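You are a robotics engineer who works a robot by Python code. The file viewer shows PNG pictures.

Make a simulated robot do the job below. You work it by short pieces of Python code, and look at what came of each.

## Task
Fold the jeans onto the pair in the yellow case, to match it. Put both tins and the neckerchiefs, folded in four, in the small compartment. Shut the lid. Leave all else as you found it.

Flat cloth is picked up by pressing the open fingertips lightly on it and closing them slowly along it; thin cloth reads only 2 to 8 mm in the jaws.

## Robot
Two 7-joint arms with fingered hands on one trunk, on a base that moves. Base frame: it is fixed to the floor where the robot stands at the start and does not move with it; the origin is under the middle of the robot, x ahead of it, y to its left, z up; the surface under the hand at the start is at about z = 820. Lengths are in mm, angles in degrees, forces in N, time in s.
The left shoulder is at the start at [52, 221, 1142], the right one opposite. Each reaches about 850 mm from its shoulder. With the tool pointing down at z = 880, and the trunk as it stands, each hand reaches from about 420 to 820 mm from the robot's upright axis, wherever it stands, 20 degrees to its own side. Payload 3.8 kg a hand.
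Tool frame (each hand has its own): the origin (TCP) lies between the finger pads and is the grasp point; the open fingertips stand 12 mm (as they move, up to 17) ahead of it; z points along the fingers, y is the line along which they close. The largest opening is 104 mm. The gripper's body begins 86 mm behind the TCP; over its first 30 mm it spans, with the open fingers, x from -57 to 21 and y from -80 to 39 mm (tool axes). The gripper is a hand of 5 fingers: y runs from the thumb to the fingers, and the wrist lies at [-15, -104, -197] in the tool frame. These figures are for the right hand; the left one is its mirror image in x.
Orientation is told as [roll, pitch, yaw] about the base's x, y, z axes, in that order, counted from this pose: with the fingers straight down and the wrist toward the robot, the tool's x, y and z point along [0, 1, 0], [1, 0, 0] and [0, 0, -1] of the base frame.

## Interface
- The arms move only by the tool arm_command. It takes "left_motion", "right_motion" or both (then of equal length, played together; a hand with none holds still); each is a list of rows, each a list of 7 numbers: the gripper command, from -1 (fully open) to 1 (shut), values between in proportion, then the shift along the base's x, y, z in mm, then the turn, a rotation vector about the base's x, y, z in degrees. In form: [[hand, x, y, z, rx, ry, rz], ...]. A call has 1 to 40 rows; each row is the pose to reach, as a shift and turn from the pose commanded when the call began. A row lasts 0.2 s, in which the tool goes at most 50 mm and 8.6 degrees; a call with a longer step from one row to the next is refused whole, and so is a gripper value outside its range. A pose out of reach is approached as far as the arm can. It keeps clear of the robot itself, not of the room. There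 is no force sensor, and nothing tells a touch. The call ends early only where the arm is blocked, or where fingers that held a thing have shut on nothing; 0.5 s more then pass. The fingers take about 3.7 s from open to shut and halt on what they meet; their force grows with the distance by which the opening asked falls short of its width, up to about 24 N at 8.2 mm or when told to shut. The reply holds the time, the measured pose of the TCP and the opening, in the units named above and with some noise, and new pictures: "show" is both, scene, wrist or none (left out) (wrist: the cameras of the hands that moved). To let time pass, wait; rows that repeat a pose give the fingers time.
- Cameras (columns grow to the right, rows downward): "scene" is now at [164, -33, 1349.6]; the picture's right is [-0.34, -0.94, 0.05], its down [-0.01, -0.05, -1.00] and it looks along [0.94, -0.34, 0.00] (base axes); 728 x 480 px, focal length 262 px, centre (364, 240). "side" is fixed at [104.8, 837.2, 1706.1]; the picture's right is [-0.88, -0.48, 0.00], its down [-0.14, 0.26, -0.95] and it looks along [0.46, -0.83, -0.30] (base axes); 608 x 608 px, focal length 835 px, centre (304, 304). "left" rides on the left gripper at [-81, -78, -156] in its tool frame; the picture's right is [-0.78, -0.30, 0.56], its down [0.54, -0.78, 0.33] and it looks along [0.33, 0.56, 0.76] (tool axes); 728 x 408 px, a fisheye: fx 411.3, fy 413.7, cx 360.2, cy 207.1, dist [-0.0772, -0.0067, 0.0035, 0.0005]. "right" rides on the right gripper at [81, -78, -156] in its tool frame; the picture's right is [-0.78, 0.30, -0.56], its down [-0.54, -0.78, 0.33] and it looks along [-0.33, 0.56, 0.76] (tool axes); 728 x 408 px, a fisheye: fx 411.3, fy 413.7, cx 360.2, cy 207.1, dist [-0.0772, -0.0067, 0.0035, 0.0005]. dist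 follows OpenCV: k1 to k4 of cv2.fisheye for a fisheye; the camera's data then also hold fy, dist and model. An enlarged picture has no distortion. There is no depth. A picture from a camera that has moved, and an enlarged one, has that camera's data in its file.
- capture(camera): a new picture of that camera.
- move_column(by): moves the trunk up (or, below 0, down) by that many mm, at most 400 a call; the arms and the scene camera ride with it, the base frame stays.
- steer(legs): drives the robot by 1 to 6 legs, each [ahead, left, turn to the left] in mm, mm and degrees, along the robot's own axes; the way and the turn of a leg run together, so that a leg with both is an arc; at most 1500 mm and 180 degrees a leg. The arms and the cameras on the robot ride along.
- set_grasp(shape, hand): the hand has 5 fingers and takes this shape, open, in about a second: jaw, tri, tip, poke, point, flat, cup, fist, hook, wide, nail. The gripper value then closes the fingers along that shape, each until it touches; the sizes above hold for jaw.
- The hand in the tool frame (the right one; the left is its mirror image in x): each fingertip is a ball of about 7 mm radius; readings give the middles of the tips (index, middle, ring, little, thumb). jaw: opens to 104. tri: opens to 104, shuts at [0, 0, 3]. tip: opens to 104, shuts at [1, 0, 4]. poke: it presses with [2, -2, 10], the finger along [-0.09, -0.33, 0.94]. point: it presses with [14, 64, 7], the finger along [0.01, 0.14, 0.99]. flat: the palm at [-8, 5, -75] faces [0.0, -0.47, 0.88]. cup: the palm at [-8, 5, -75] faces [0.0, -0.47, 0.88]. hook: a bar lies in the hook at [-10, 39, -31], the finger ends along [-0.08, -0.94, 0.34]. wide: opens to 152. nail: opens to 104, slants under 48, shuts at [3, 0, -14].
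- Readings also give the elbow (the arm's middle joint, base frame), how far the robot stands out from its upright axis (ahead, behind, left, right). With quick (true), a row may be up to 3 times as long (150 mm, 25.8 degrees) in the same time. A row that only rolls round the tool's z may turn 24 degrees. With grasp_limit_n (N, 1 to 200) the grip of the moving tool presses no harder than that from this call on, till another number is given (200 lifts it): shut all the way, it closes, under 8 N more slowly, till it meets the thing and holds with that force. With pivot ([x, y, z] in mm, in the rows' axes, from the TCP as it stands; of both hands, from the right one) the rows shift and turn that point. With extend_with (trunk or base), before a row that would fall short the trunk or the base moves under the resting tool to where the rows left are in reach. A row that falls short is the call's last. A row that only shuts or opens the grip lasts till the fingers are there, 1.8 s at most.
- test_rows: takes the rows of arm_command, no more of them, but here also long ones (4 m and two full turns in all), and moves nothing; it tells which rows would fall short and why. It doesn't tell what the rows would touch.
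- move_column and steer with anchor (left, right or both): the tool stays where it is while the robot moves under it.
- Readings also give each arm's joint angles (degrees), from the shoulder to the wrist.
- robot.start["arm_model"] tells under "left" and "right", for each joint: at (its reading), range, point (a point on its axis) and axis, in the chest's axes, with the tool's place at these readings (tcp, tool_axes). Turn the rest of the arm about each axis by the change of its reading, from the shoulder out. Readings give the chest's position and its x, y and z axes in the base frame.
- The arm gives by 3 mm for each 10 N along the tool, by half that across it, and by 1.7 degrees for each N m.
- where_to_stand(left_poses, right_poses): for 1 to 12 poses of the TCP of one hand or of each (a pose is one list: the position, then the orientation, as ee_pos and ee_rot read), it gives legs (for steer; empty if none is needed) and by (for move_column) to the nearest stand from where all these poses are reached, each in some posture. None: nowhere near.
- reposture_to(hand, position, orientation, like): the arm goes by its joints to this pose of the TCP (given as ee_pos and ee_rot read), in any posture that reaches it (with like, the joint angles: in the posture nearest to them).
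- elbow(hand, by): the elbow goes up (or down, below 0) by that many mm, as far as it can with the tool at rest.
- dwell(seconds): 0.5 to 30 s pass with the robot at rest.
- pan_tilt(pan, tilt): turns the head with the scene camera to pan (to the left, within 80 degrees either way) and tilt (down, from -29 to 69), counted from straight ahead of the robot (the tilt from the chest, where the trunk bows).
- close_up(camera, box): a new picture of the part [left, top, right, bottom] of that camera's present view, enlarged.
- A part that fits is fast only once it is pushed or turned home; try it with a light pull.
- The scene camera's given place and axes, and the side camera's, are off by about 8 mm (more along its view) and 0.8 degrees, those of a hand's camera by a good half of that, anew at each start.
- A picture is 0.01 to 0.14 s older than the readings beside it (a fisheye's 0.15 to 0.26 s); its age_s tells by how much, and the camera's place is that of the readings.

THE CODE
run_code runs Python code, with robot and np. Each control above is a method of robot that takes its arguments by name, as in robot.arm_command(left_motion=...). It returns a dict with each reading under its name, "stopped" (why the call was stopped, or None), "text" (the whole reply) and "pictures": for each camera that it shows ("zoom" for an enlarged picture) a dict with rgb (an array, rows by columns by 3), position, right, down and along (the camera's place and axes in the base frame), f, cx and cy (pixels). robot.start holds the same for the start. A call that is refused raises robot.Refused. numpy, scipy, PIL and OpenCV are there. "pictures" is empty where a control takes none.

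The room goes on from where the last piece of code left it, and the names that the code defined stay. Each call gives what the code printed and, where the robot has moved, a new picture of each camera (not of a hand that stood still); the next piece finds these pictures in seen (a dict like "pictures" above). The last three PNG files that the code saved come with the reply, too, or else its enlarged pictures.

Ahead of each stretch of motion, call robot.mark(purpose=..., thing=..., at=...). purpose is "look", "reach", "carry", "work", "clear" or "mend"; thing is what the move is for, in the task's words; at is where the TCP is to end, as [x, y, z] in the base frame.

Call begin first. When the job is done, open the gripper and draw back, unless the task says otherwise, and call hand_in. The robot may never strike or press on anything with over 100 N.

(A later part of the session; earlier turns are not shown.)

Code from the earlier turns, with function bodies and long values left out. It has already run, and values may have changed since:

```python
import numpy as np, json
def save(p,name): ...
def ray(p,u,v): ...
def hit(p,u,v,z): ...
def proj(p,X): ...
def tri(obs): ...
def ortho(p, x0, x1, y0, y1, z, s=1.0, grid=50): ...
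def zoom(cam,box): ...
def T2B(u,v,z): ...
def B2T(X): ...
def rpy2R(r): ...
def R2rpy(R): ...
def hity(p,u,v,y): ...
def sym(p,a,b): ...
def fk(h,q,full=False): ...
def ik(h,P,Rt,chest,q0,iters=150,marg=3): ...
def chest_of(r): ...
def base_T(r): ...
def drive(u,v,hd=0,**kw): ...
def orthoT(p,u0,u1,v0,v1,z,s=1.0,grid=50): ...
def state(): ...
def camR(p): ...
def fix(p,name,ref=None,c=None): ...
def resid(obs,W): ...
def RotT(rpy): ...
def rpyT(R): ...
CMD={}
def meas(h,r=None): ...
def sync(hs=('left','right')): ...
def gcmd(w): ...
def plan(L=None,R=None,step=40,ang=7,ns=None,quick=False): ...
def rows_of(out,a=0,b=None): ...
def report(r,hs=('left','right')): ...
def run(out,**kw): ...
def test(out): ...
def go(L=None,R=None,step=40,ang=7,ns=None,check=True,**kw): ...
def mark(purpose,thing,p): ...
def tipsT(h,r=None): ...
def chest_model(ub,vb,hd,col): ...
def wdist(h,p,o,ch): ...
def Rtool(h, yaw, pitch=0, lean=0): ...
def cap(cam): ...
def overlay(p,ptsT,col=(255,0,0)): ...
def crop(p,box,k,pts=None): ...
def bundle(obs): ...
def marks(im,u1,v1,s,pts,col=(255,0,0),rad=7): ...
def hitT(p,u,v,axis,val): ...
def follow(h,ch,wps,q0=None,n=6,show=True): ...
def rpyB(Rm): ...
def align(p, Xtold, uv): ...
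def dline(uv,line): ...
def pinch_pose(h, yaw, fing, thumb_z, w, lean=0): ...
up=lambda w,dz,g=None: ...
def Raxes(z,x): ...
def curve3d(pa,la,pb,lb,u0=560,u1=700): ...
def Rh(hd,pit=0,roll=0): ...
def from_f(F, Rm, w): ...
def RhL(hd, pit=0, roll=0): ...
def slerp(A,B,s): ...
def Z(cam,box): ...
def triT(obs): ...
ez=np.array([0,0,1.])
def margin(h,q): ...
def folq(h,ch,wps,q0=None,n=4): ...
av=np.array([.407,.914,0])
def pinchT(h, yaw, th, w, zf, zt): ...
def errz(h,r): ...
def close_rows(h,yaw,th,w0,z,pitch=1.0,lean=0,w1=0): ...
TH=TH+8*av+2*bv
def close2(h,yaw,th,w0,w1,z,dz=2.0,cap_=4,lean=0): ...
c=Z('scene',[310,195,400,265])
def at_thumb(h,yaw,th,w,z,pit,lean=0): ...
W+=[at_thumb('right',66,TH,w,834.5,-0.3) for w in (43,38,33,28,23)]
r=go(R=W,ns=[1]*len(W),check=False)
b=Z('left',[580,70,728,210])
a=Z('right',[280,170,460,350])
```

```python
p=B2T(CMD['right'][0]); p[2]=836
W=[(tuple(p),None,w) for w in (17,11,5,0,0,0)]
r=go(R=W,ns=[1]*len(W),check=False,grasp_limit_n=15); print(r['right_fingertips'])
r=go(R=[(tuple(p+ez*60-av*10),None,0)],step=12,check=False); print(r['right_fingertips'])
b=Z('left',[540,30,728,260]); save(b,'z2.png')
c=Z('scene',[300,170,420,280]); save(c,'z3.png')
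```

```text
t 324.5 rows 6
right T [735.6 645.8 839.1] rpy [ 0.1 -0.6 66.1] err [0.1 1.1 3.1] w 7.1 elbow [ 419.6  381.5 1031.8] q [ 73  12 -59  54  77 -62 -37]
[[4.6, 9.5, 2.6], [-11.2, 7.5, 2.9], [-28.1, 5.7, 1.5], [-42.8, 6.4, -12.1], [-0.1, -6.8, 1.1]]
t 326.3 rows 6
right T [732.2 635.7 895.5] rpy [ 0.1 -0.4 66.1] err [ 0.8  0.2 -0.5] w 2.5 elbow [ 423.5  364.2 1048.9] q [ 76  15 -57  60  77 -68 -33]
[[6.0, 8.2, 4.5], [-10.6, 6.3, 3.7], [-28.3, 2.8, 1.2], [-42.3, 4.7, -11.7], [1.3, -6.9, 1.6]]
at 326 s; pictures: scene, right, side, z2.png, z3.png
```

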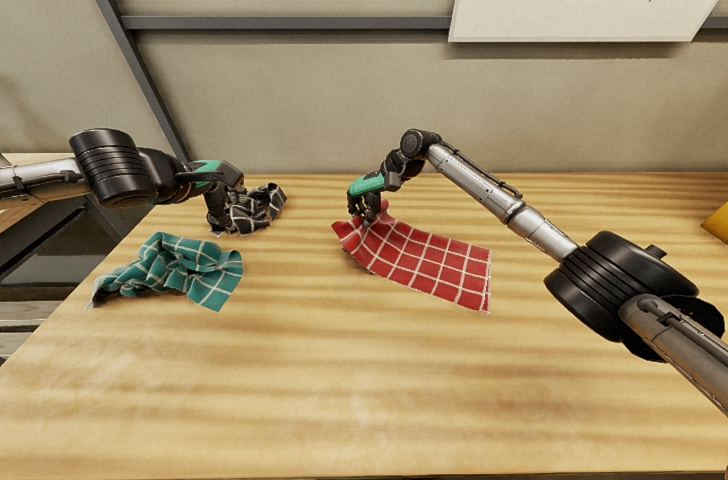

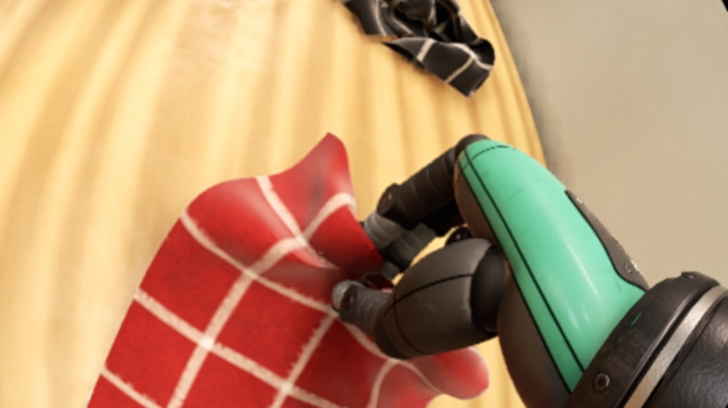

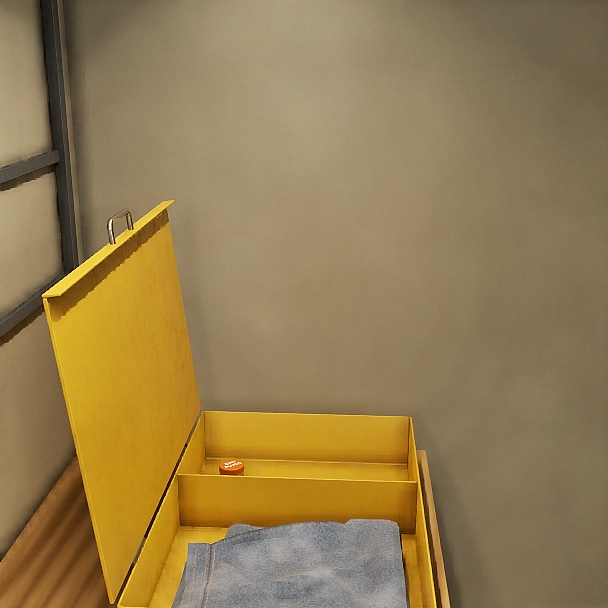

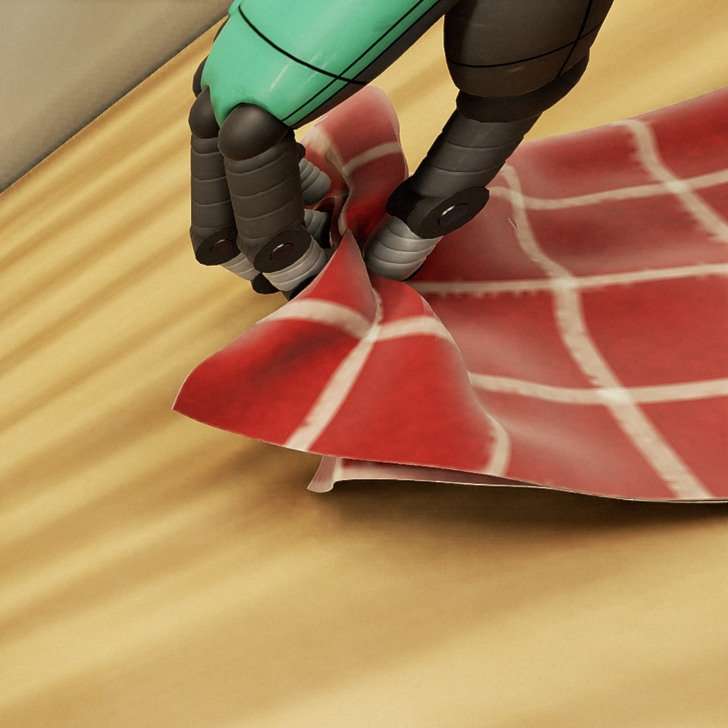

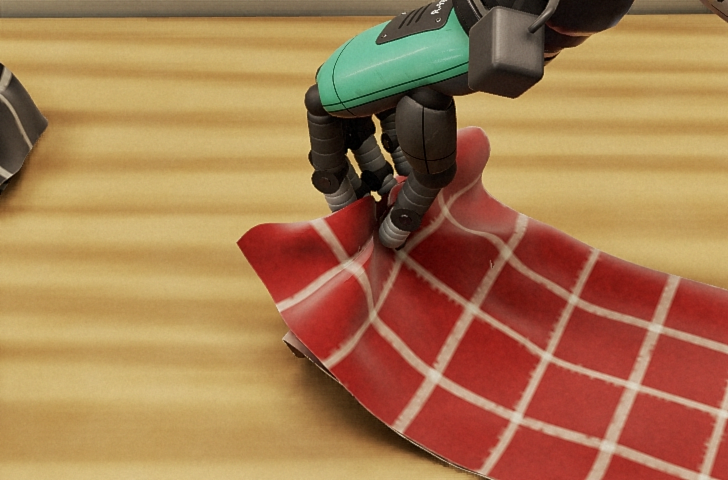

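```python
c=Z('scene',[300,170,520,330]); save(orthoT(c,450,950,250,850,823,1.2,50),'o.png')
ch=chest_of(state())
for pit,z in[(-60,885),(-50,875),(-70,895)]:
    print(pit); follow('right',ch,[((700,560,935),Rtool('right',66,-25)),((640,440,z),Rtool('right',66,pit)),((600,350,z),Rtool('right',66,pit))])
```

```text
-60
   (700, 560, 935) e0 [ 57  37 -40  85  94 -57 -44] elbow [349. 258. 997.]
   (640, 440, 885) e0 [ 22  36  -8  79 135 -66 -93] elbow [235. 248. 919.]
   (600, 350, 885) e0 [ 15  43   0  75 141 -77 -95] elbow [206. 217. 936.]
-50
   (700, 560, 935) e0 [ 57  37 -40  85  94 -57 -44] elbow [349. 258. 997.]
   (640, 440, 875) e0 [ 23  42 -13  83 129 -62 -87] elbow [236. 228. 936.]
   (600, 350, 875) e0 [ 15  49  -3  80 136 -72 -91] elbow [202. 199. 954.]
-70
   (700, 560, 935) e0 [ 57  37 -40  85  94 -57 -44] elbow [349. 258. 997.]
   (640, 440, 895) e0 [ 22  31  -5  74 140 -72 -99] elbow [239. 269. 905.]
   (600, 350, 895) e0 [ 17  38   2  70 146 -82 -99] elbow [213. 236. 921.]
at 326 s; pictures: o.png
```

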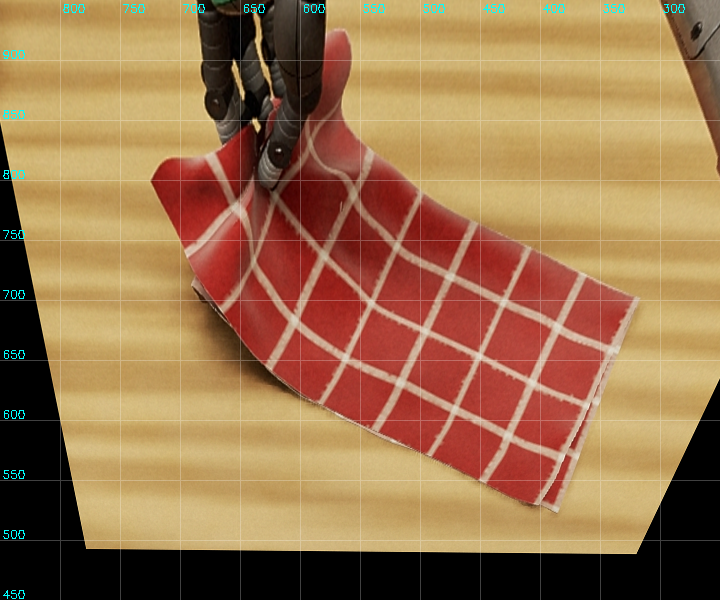

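```python
E=np.array([615,355,0.]); bb=np.array([.914,-.407,0])
W=[(tuple(E+a*av-7*bb+ez*z),Rtool('right',66,pit),0) for a,z,pit in [(262,930,-10),(200,942,-28),(140,918,-48),(100,888,-60)]]
mark('work','red neckerchief',W[-1][0])
r=go(R=W,step=18)
c=Z('scene',[340,190,540,340]); save(c,'z3.png'); save(orthoT(c,450,950,250,850,826,1.2,50),'o.png')
```

```text
test 14 rows: every row is in reach
t 329.7 rows 14
right T [649.5 449.3 888.2] rpy [ -0.6 -60.1  66.1] err [0.2 0.  0.2] w 2.5 elbow [242.4 254.5 916. ] q [ 24  35  -9  78 133 -65 -93]
at 330 s; pictures: scene, right, side, z3.png, o.png
```

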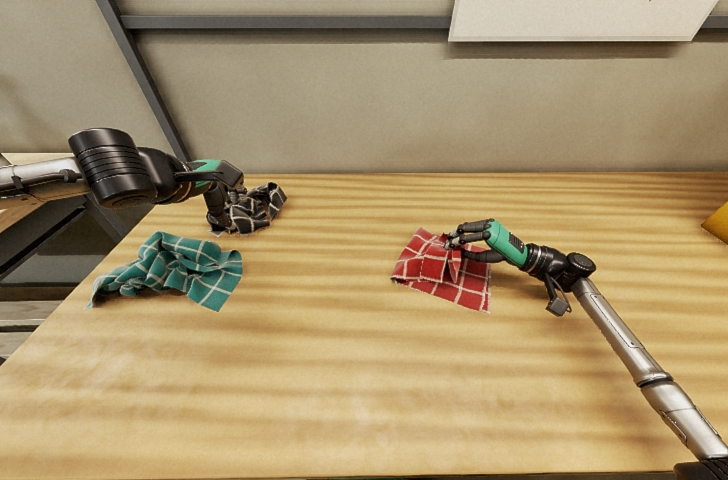

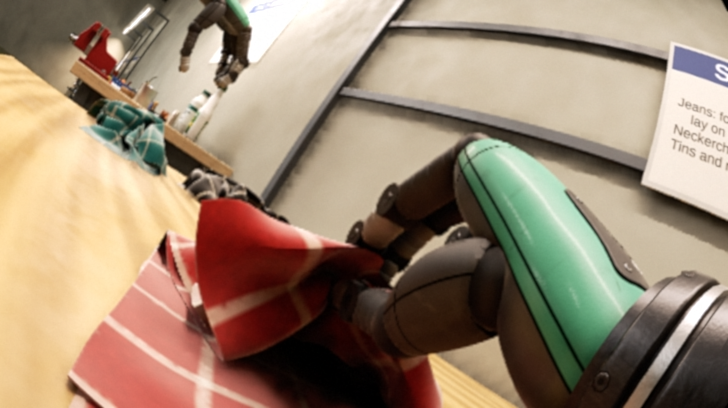

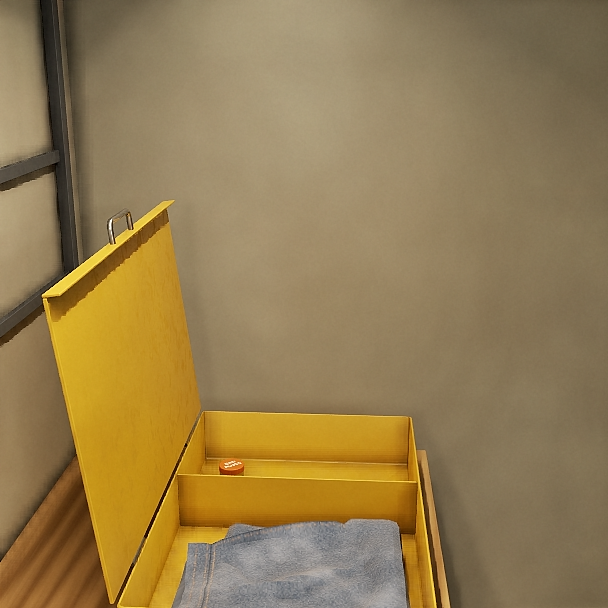

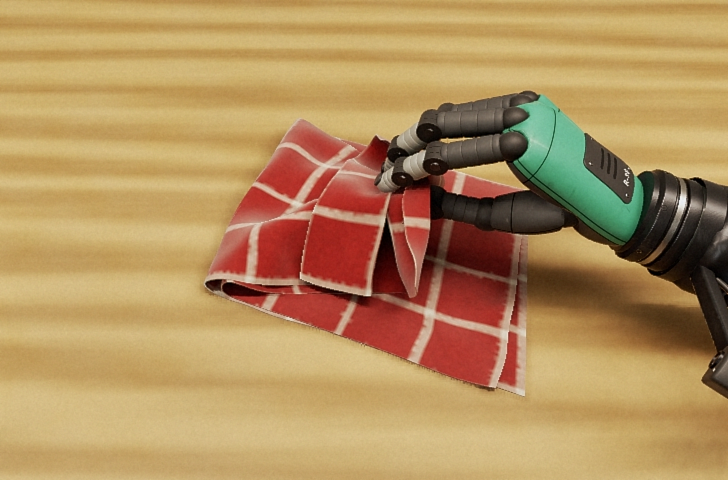

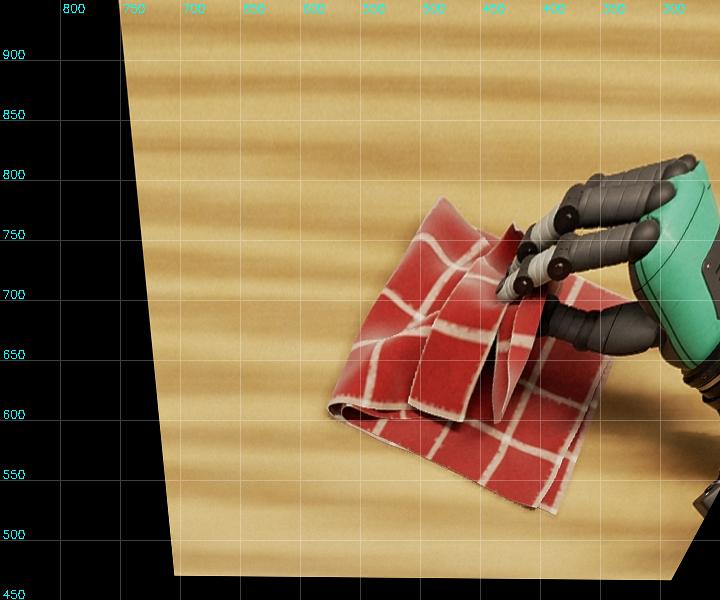

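```python
W=[(tuple(E+94*av-7*bb+ez*884),None,20),(tuple(E+50*av-7*bb+ez*882),None,26),(tuple(E-25*av-7*bb+ez*882),Rtool('right',66,-55),26),(tuple(E-70*av+ez*930),Rtool('right',62,-30),50)]
mark('clear','red neckerchief',W[-1][0])
r=go(R=W,step=18,ns=[4,3,4,5])
c=Z('scene',[340,190,540,340]); save(c,'z3.png'); save(orthoT(c,450,950,250,850,826,1.2,50),'o.png')
```

```text
test 16 rows: every row is in reach
t 333.5 rows 16
right T [586.4 291.5 929.9] rpy [ -0.  -29.9  61.7] err [-0.1  0.5 -0.1] w 49.3 elbow [ 182.4  147.7 1031. ] q [ 10  67   4  91 129 -67 -73]
at 333 s; pictures: scene, right, side, z3.png, o.png
```

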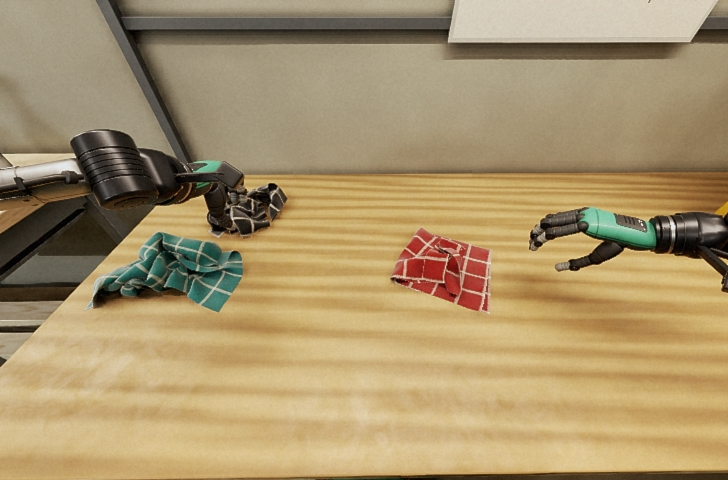

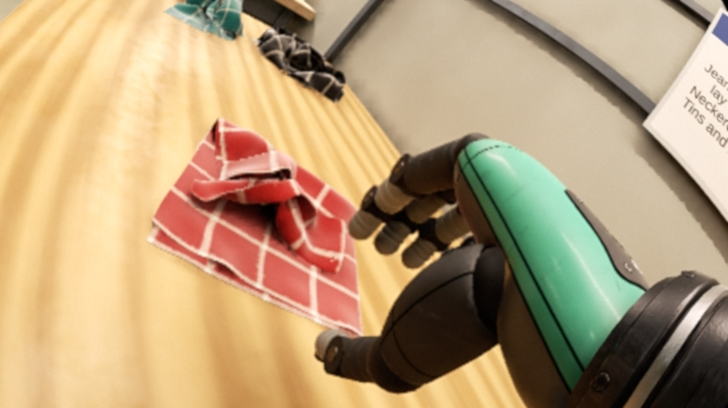

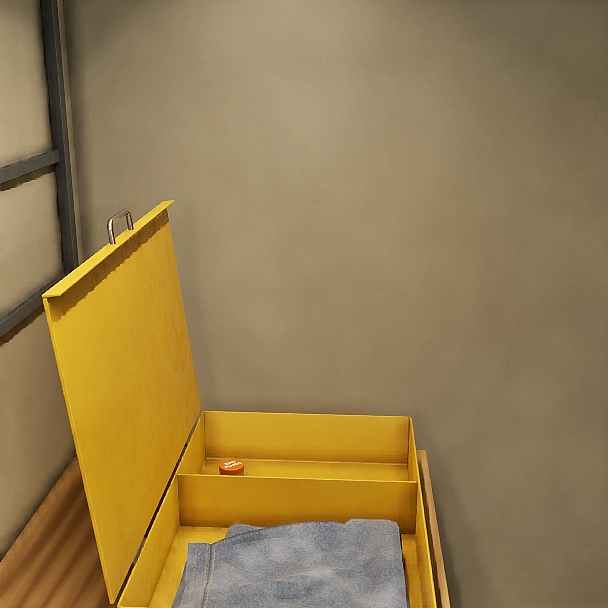

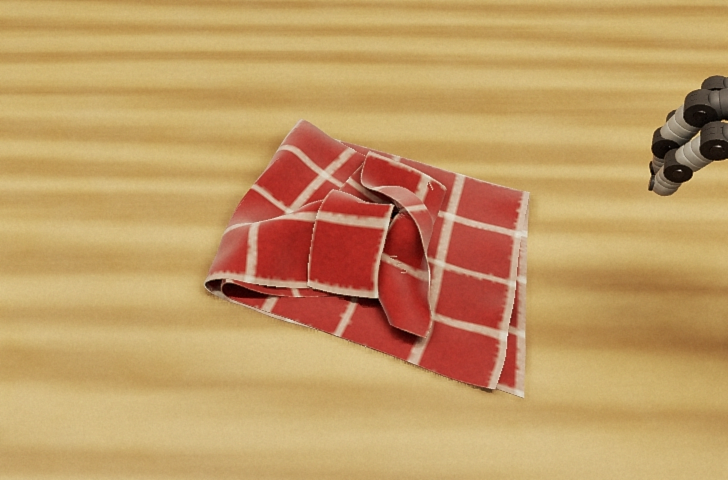

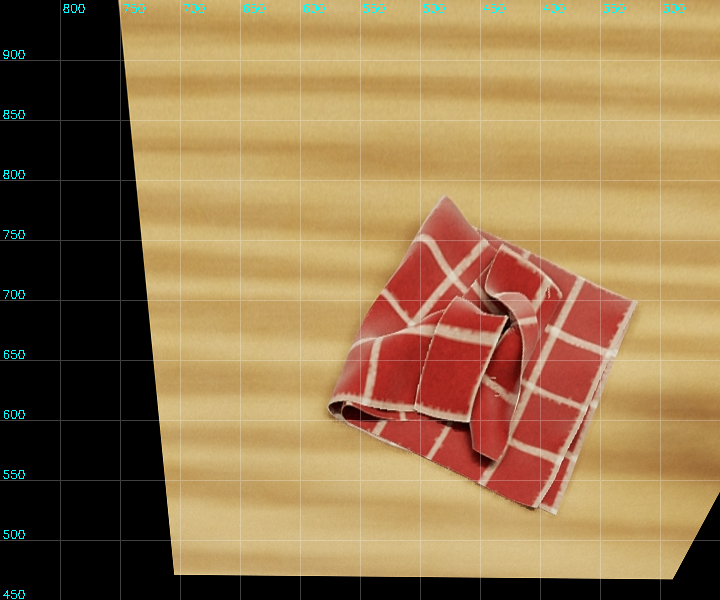

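```python
c=Z('scene',[385,220,500,320]); save(c,'z3.png')
a=Z('right',[130,100,380,350]); save(a,'z1.png')
```

```text
at 333 s; pictures: z3.png, z1.png
```

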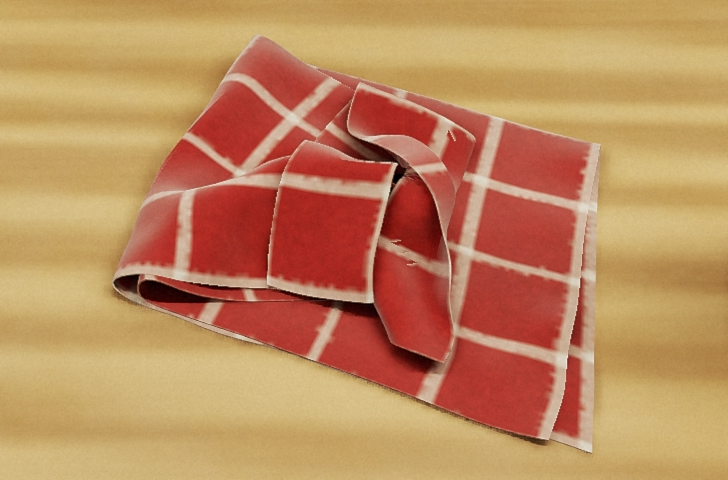

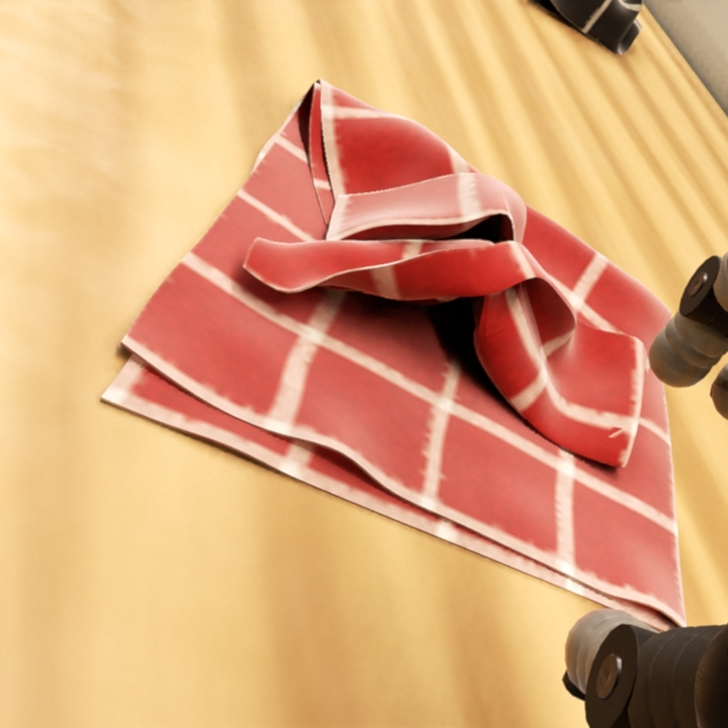

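```python
nv=np.array([np.cos(np.radians(62)),np.sin(np.radians(62)),0]); tv=np.array([nv[1],-nv[0],0])
TH=np.array([682,533,0.])-52*nv-4*tv
wp=at_thumb('right',62,TH,62,878,0.5)
mark('reach','red neckerchief',wp[0])
r=go(R=[((640,430,925),Rtool('right',62,-10),62),wp],step=28)
pr=cap('right'); save(marks(orthoT(pr,520,820,350,650,832,2,50),820,650,2,tipsT('right')),'o.png')
c=Z('scene',[370,190,500,320]); save(c,'z3.png')
```

```text
test 10 rows: every row is in reach
t 336.0 rows 10
right T [672.2 523.5 877.9] rpy [-0.   0.9 62.1] err [ 0.4  1.  -0.1] w 60.1 elbow [ 360.8  263.2 1008.2] q [ 61  36 -47  87  75 -72 -28]
at 336 s; pictures: scene, right, side, o.png, z3.png
```

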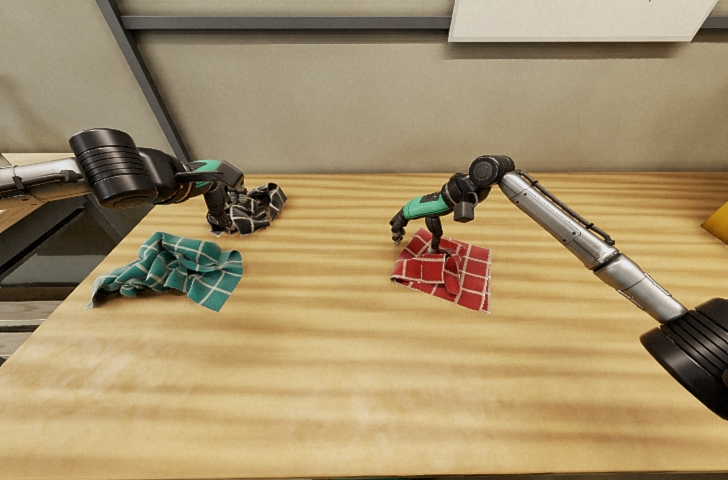

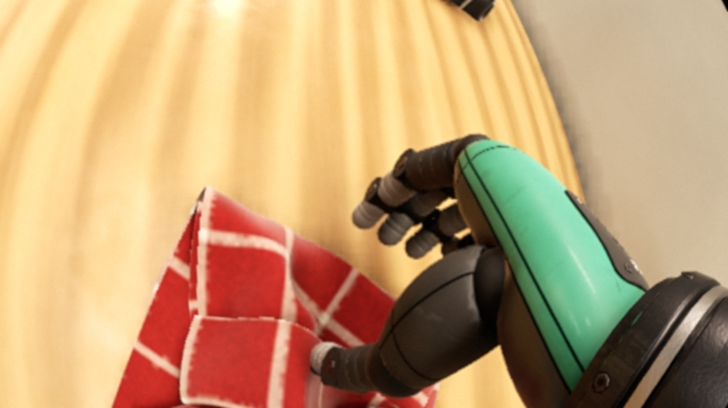

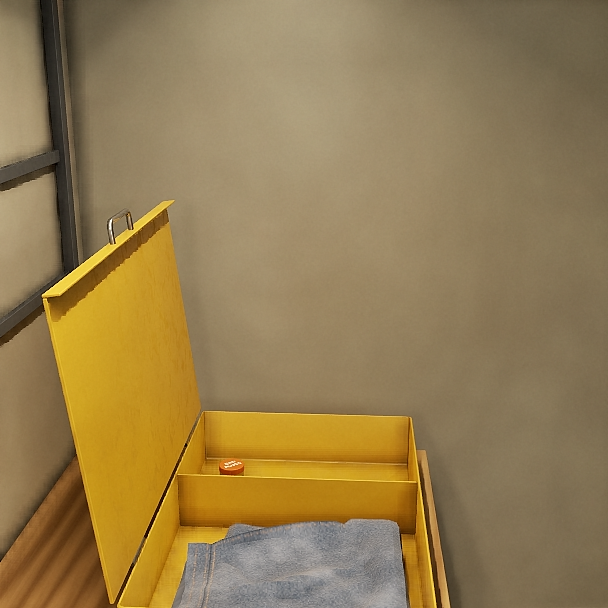

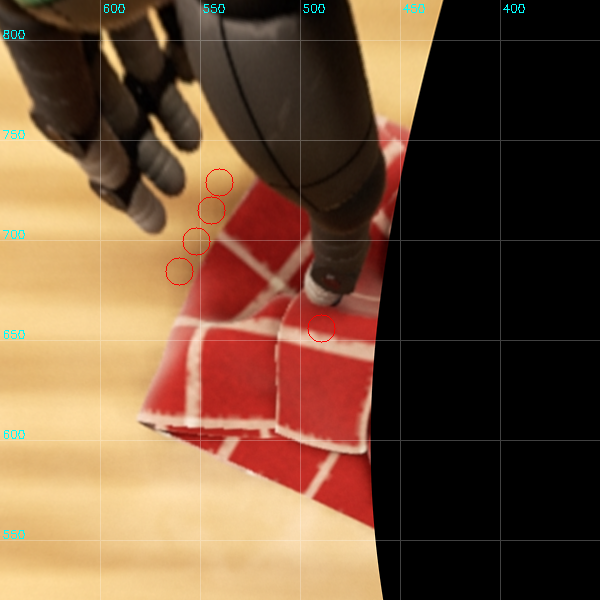

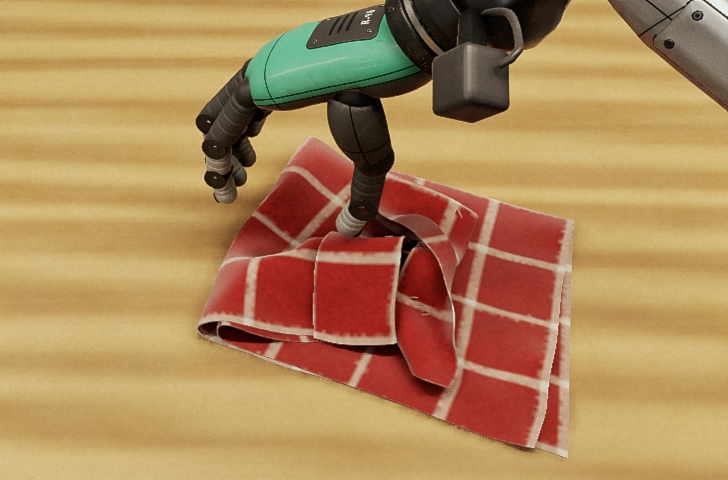

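```python
TH=np.array([675,502,0.])
W=[at_thumb('right',62,TH+4*nv,52,862,1),at_thumb('right',62,TH,52,842,1),at_thumb('right',62,TH,52,836.5,1)]
mark('reach','red neckerchief',W[-1][0])
r=go(R=W,ns=[2,3,2],check=False); print(r['right_fingertips']); print(tipsT('right').round(1))
c=Z('scene',[380,210,480,300]); save(c,'z3.png'); a=Z('right',[230,150,480,400]); save(a,'z1.png')
```

```text
t 337.6 rows 7
right T [691.2 532.3 839.5] rpy [-0.3  0.9 62.1] err [0.7 1.1 3. ] w 51.8 elbow [ 368.1  280.7 1002. ] q [ 61  32 -50  79  74 -68 -32]
[[6.5, 31.9, 3.9], [-10.9, 32.6, 3.9], [-27.6, 32.6, 1.3], [-42.8, 35.6, -12.1], [0.2, -34.7, 2.8]]
[[700.4 563.4 835.1]
 [716.1 555.9 835.1]
 [730.8 548.1 837.8]
 [745.7 543.9 851.3]
 [674.8 501.6 837.2]]
at 338 s; pictures: scene, right, side, z3.png, z1.png
```

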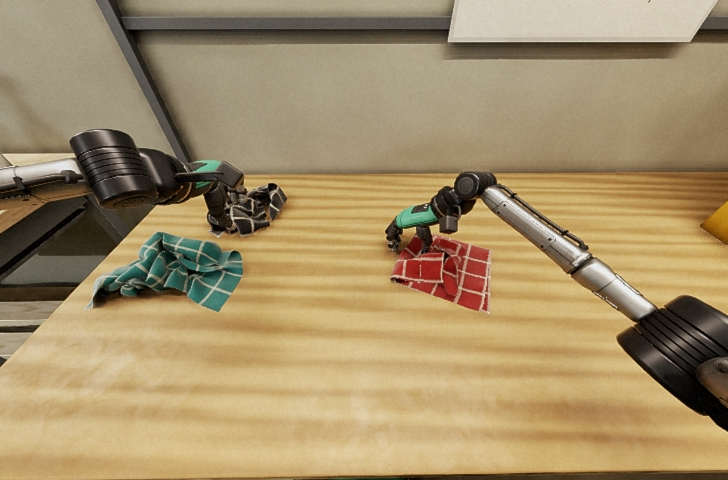

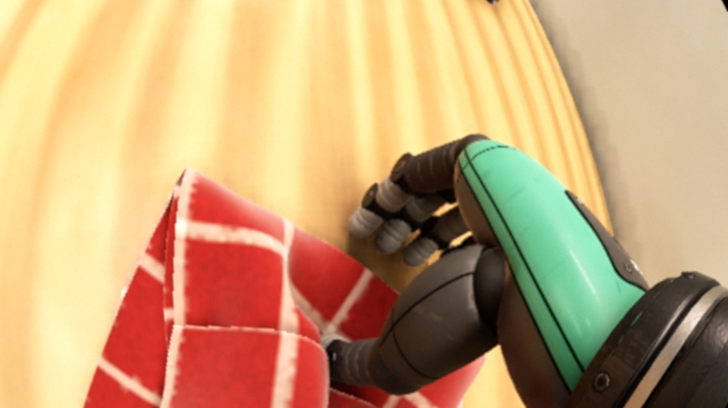

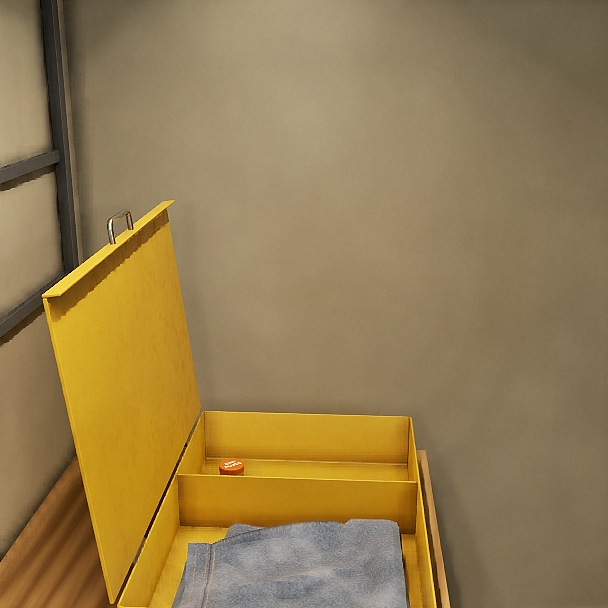

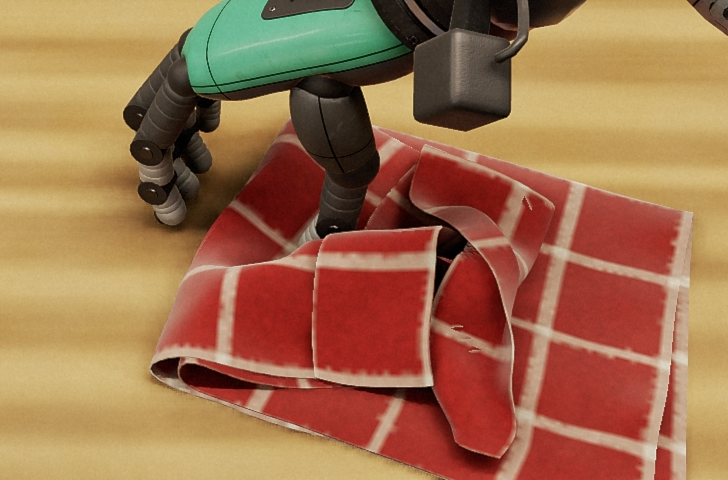

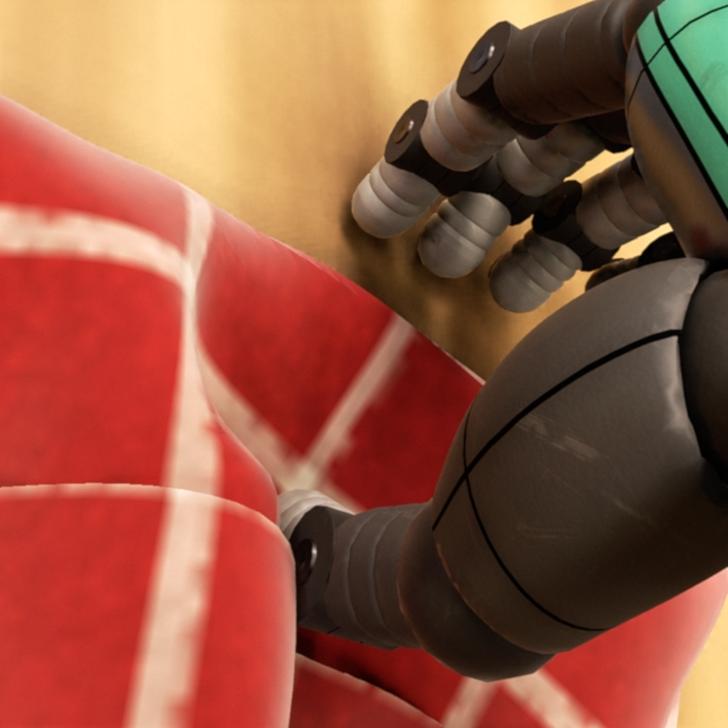

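```python
W=[at_thumb('right',62,TH,w,835.5,-0.3) for w in (52,46,40,34,28,22,16,10,5,0,0,0,0)]
mark('carry','red neckerchief',(680,500,900))
r=go(R=W,ns=[1]*len(W),check=False,grasp_limit_n=15); print(r['right_fingertips'])
p=B2T(CMD['right'][0])
r=go(R=[(tuple(p+ez*70-nv*15),None,0)],step=14,check=False); print(r['right_fingertips'])
c=Z('scene',[370,180,500,320]); save(c,'z3.png'); a=Z('right',[230,150,480,400]); save(a,'z1.png')
```

```text
t 340.7 rows 13
right T [679.5 509.6 841.3] rpy [-0.2 -0.5 61.9] err [1.2 1.4 5.8] w 0.0 elbow [351.7 259.7 998.9] q [ 58  37 -48  83  76 -67 -33]
[[6.1, 6.3, 4.7], [-11.0, 5.0, 4.5], [-29.4, -0.6, 0.5], [-41.9, 1.3, -12.4], [0.2, -10.3, 3.6]]
t 342.5 rows 6
right T [671.6 495.2 906.1] rpy [-0.  -0.2 62. ] err [0.3 0.2 0.6] w 0.0 elbow [ 354.1  245.4 1020. ] q [ 62  40 -44  88  79 -74 -29]
[[6.9, 5.4, 5.2], [-10.7, 5.0, 5.0], [-29.4, -0.6, 0.5], [-41.9, 1.3, -12.4], [0.6, -7.7, 2.8]]
at 343 s; pictures: scene, right, side, z3.png, z1.png
```

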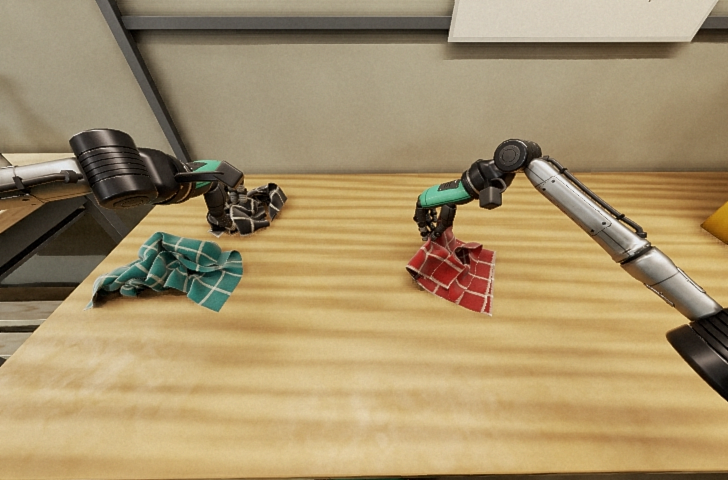

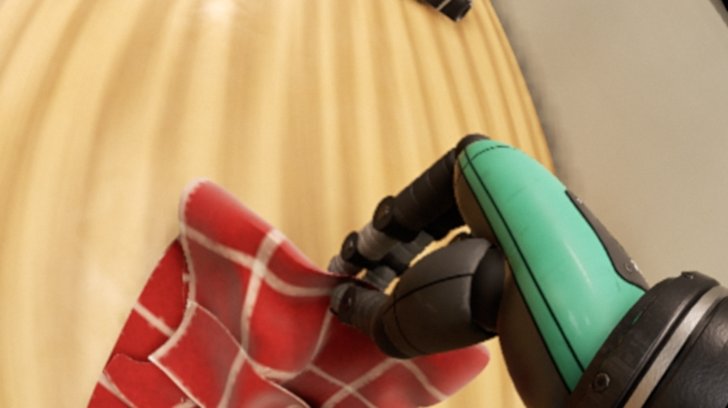

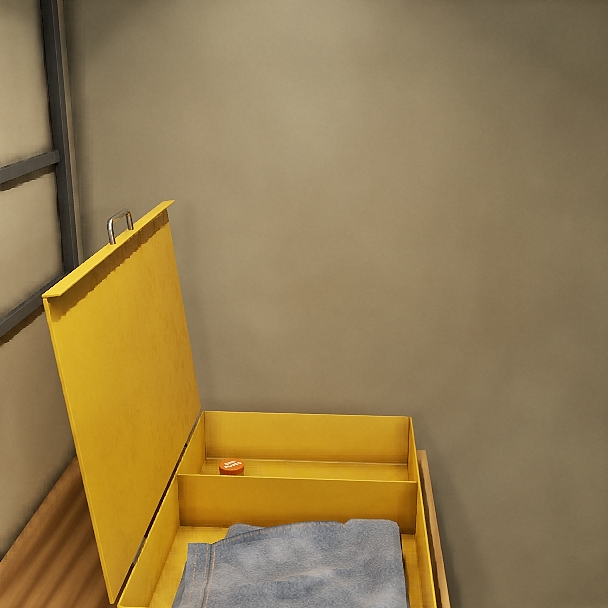

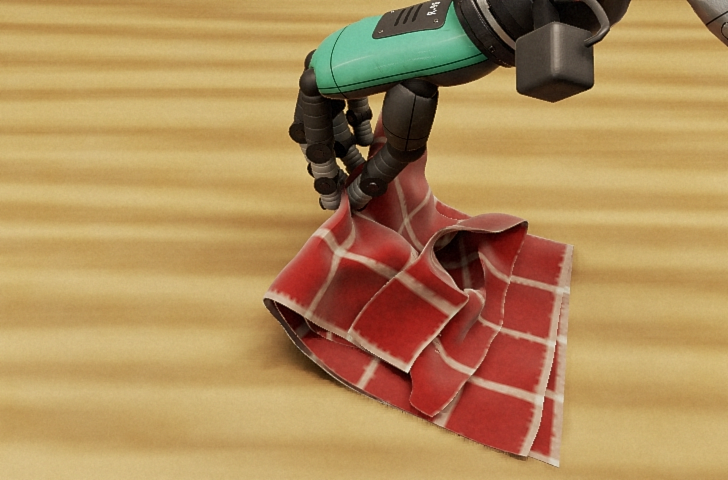

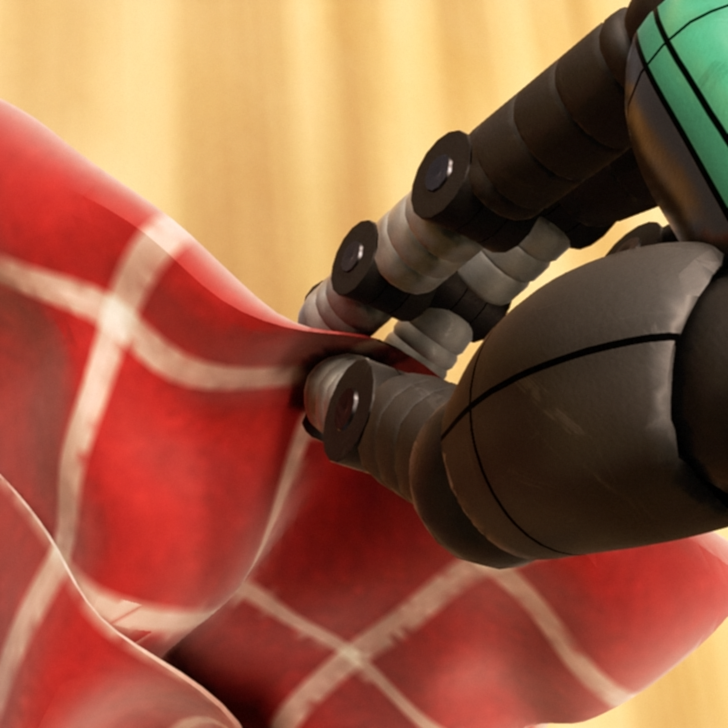

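```python
r=go(R=[(tuple(p+ez*150-nv*60),Rtool('right',55,-8),0)],step=14); print(r['right_fingertips'])
c=Z('scene',[380,140,520,320]); save(c,'z3.png')
```

```text
test 7 rows: every row is in reach
t 344.9 rows 7
right T [650.6 455.6 985.8] rpy [-0.1 -7.9 55.1] err [0.5 0.4 0.3] w 0.0 elbow [ 319.3  202.  1037.1] q [ 59  51 -34 100  85 -73 -21]
[[6.9, 5.4, 5.2], [-10.7, 5.0, 5.0], [-29.4, -0.6, 0.5], [-41.9, 1.3, -12.4], [0.6, -7.7, 2.8]]
at 346 s; pictures: scene, right, side, z3.png
```

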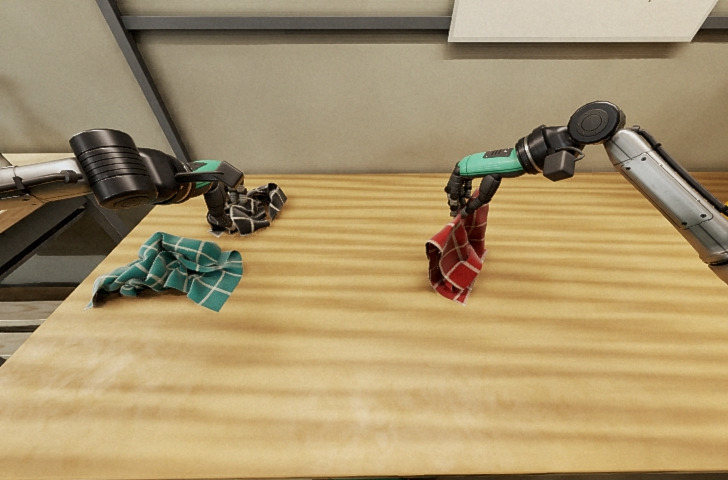

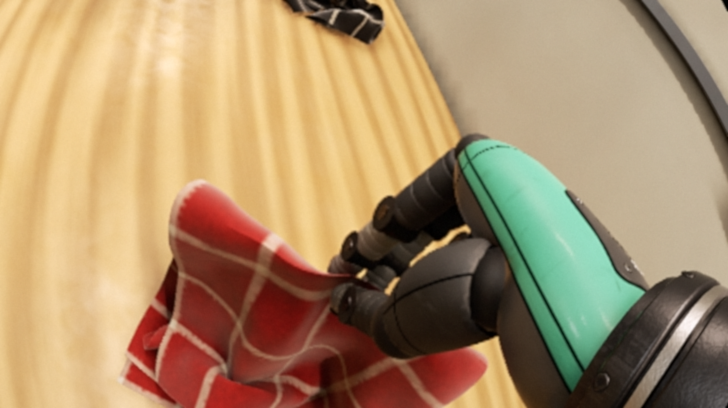

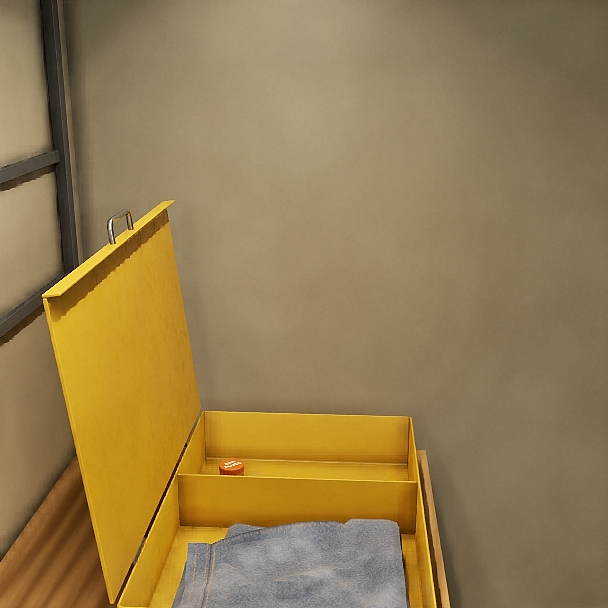

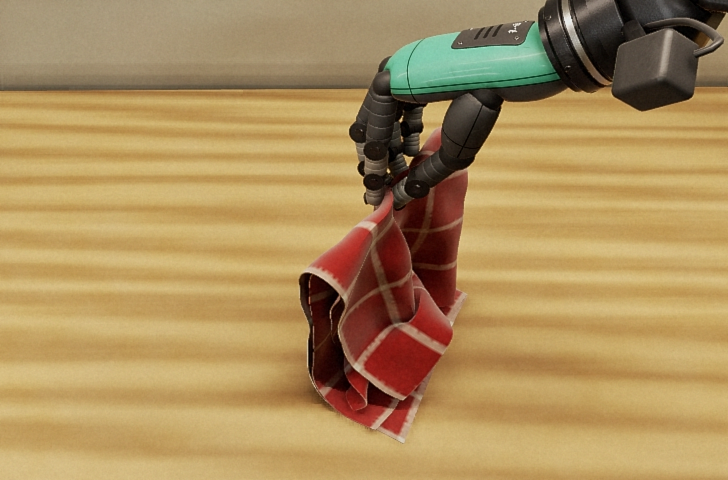

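```python
mark('carry','red neckerchief',(620,450,1170))
r=go(R=[((635,450,1080),Rtool('right',35,-12),0),((620,450,1170),Rtool('right',12,-15),0)],step=22); print(r['right_fingertips'])
c=Z('scene',[370,60,540,280]); save(c,'z3.png')
```

```text
test 10 rows: every row is in reach
t 348.3 rows 10
right T [ 620.1  450.8 1170.6] rpy [ -0.  -14.9  11.9] err [0.1 0.8 0.6] w 0.0 elbow [ 346.2  200.5 1110.1] q [ 81  51 -34 117  62 -94  36]
[[6.9, 5.4, 5.2], [-10.7, 5.0, 5.0], [-29.4, -0.6, 0.5], [-41.9, 1.3, -12.4], [0.6, -7.7, 2.8]]
at 349 s; pictures: scene, right, side, z3.png
```

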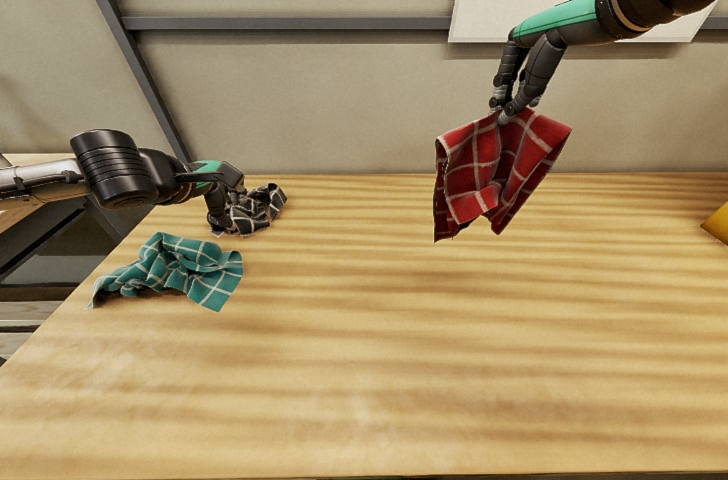

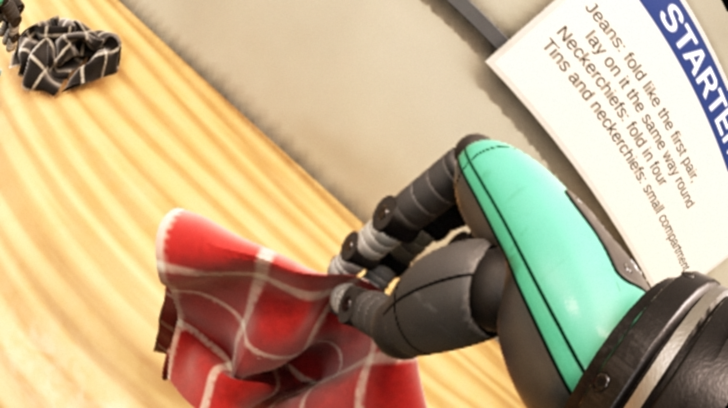

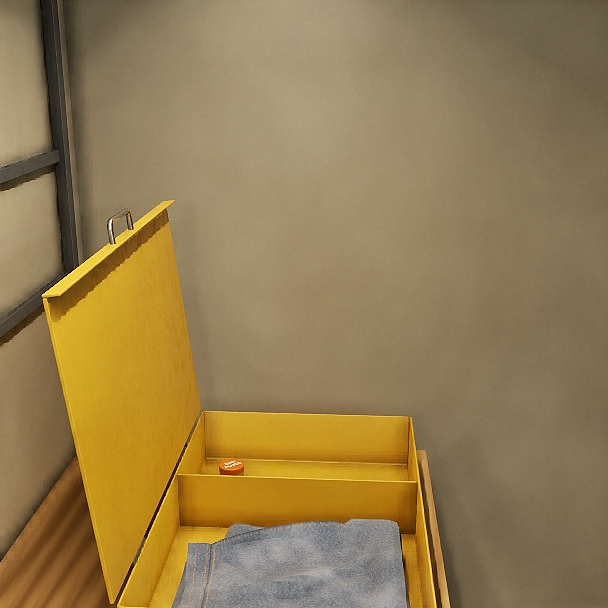

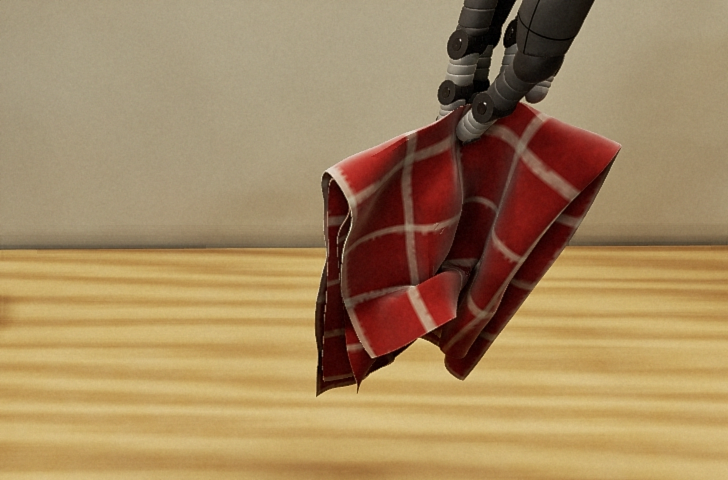

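```python
r=go(R=[((720,460,1180),Rtool('right',8,-70),0)],step=25,ang=8); print(r['right_fingertips'])
c=Z('scene',[370,60,540,280]); save(c,'z3.png')
```

```text
test 7 rows: every row is in reach
t 353.5 rows 7
right T [ 720.4  461.5 1179.6] rpy [ -0.2 -70.    8.4] err [ 0.4  1.5 -0.4] w 0.0 elbow [ 295.9  206.4 1000.1] q [ 47  49 -30 122 -13 -40  65]
[[6.9, 5.4, 5.2], [-10.7, 5.0, 5.0], [-29.4, -0.6, 0.5], [-41.9, 1.3, -12.4], [0.6, -7.7, 2.8]]
at 354 s; pictures: scene, right, side, z3.png
```

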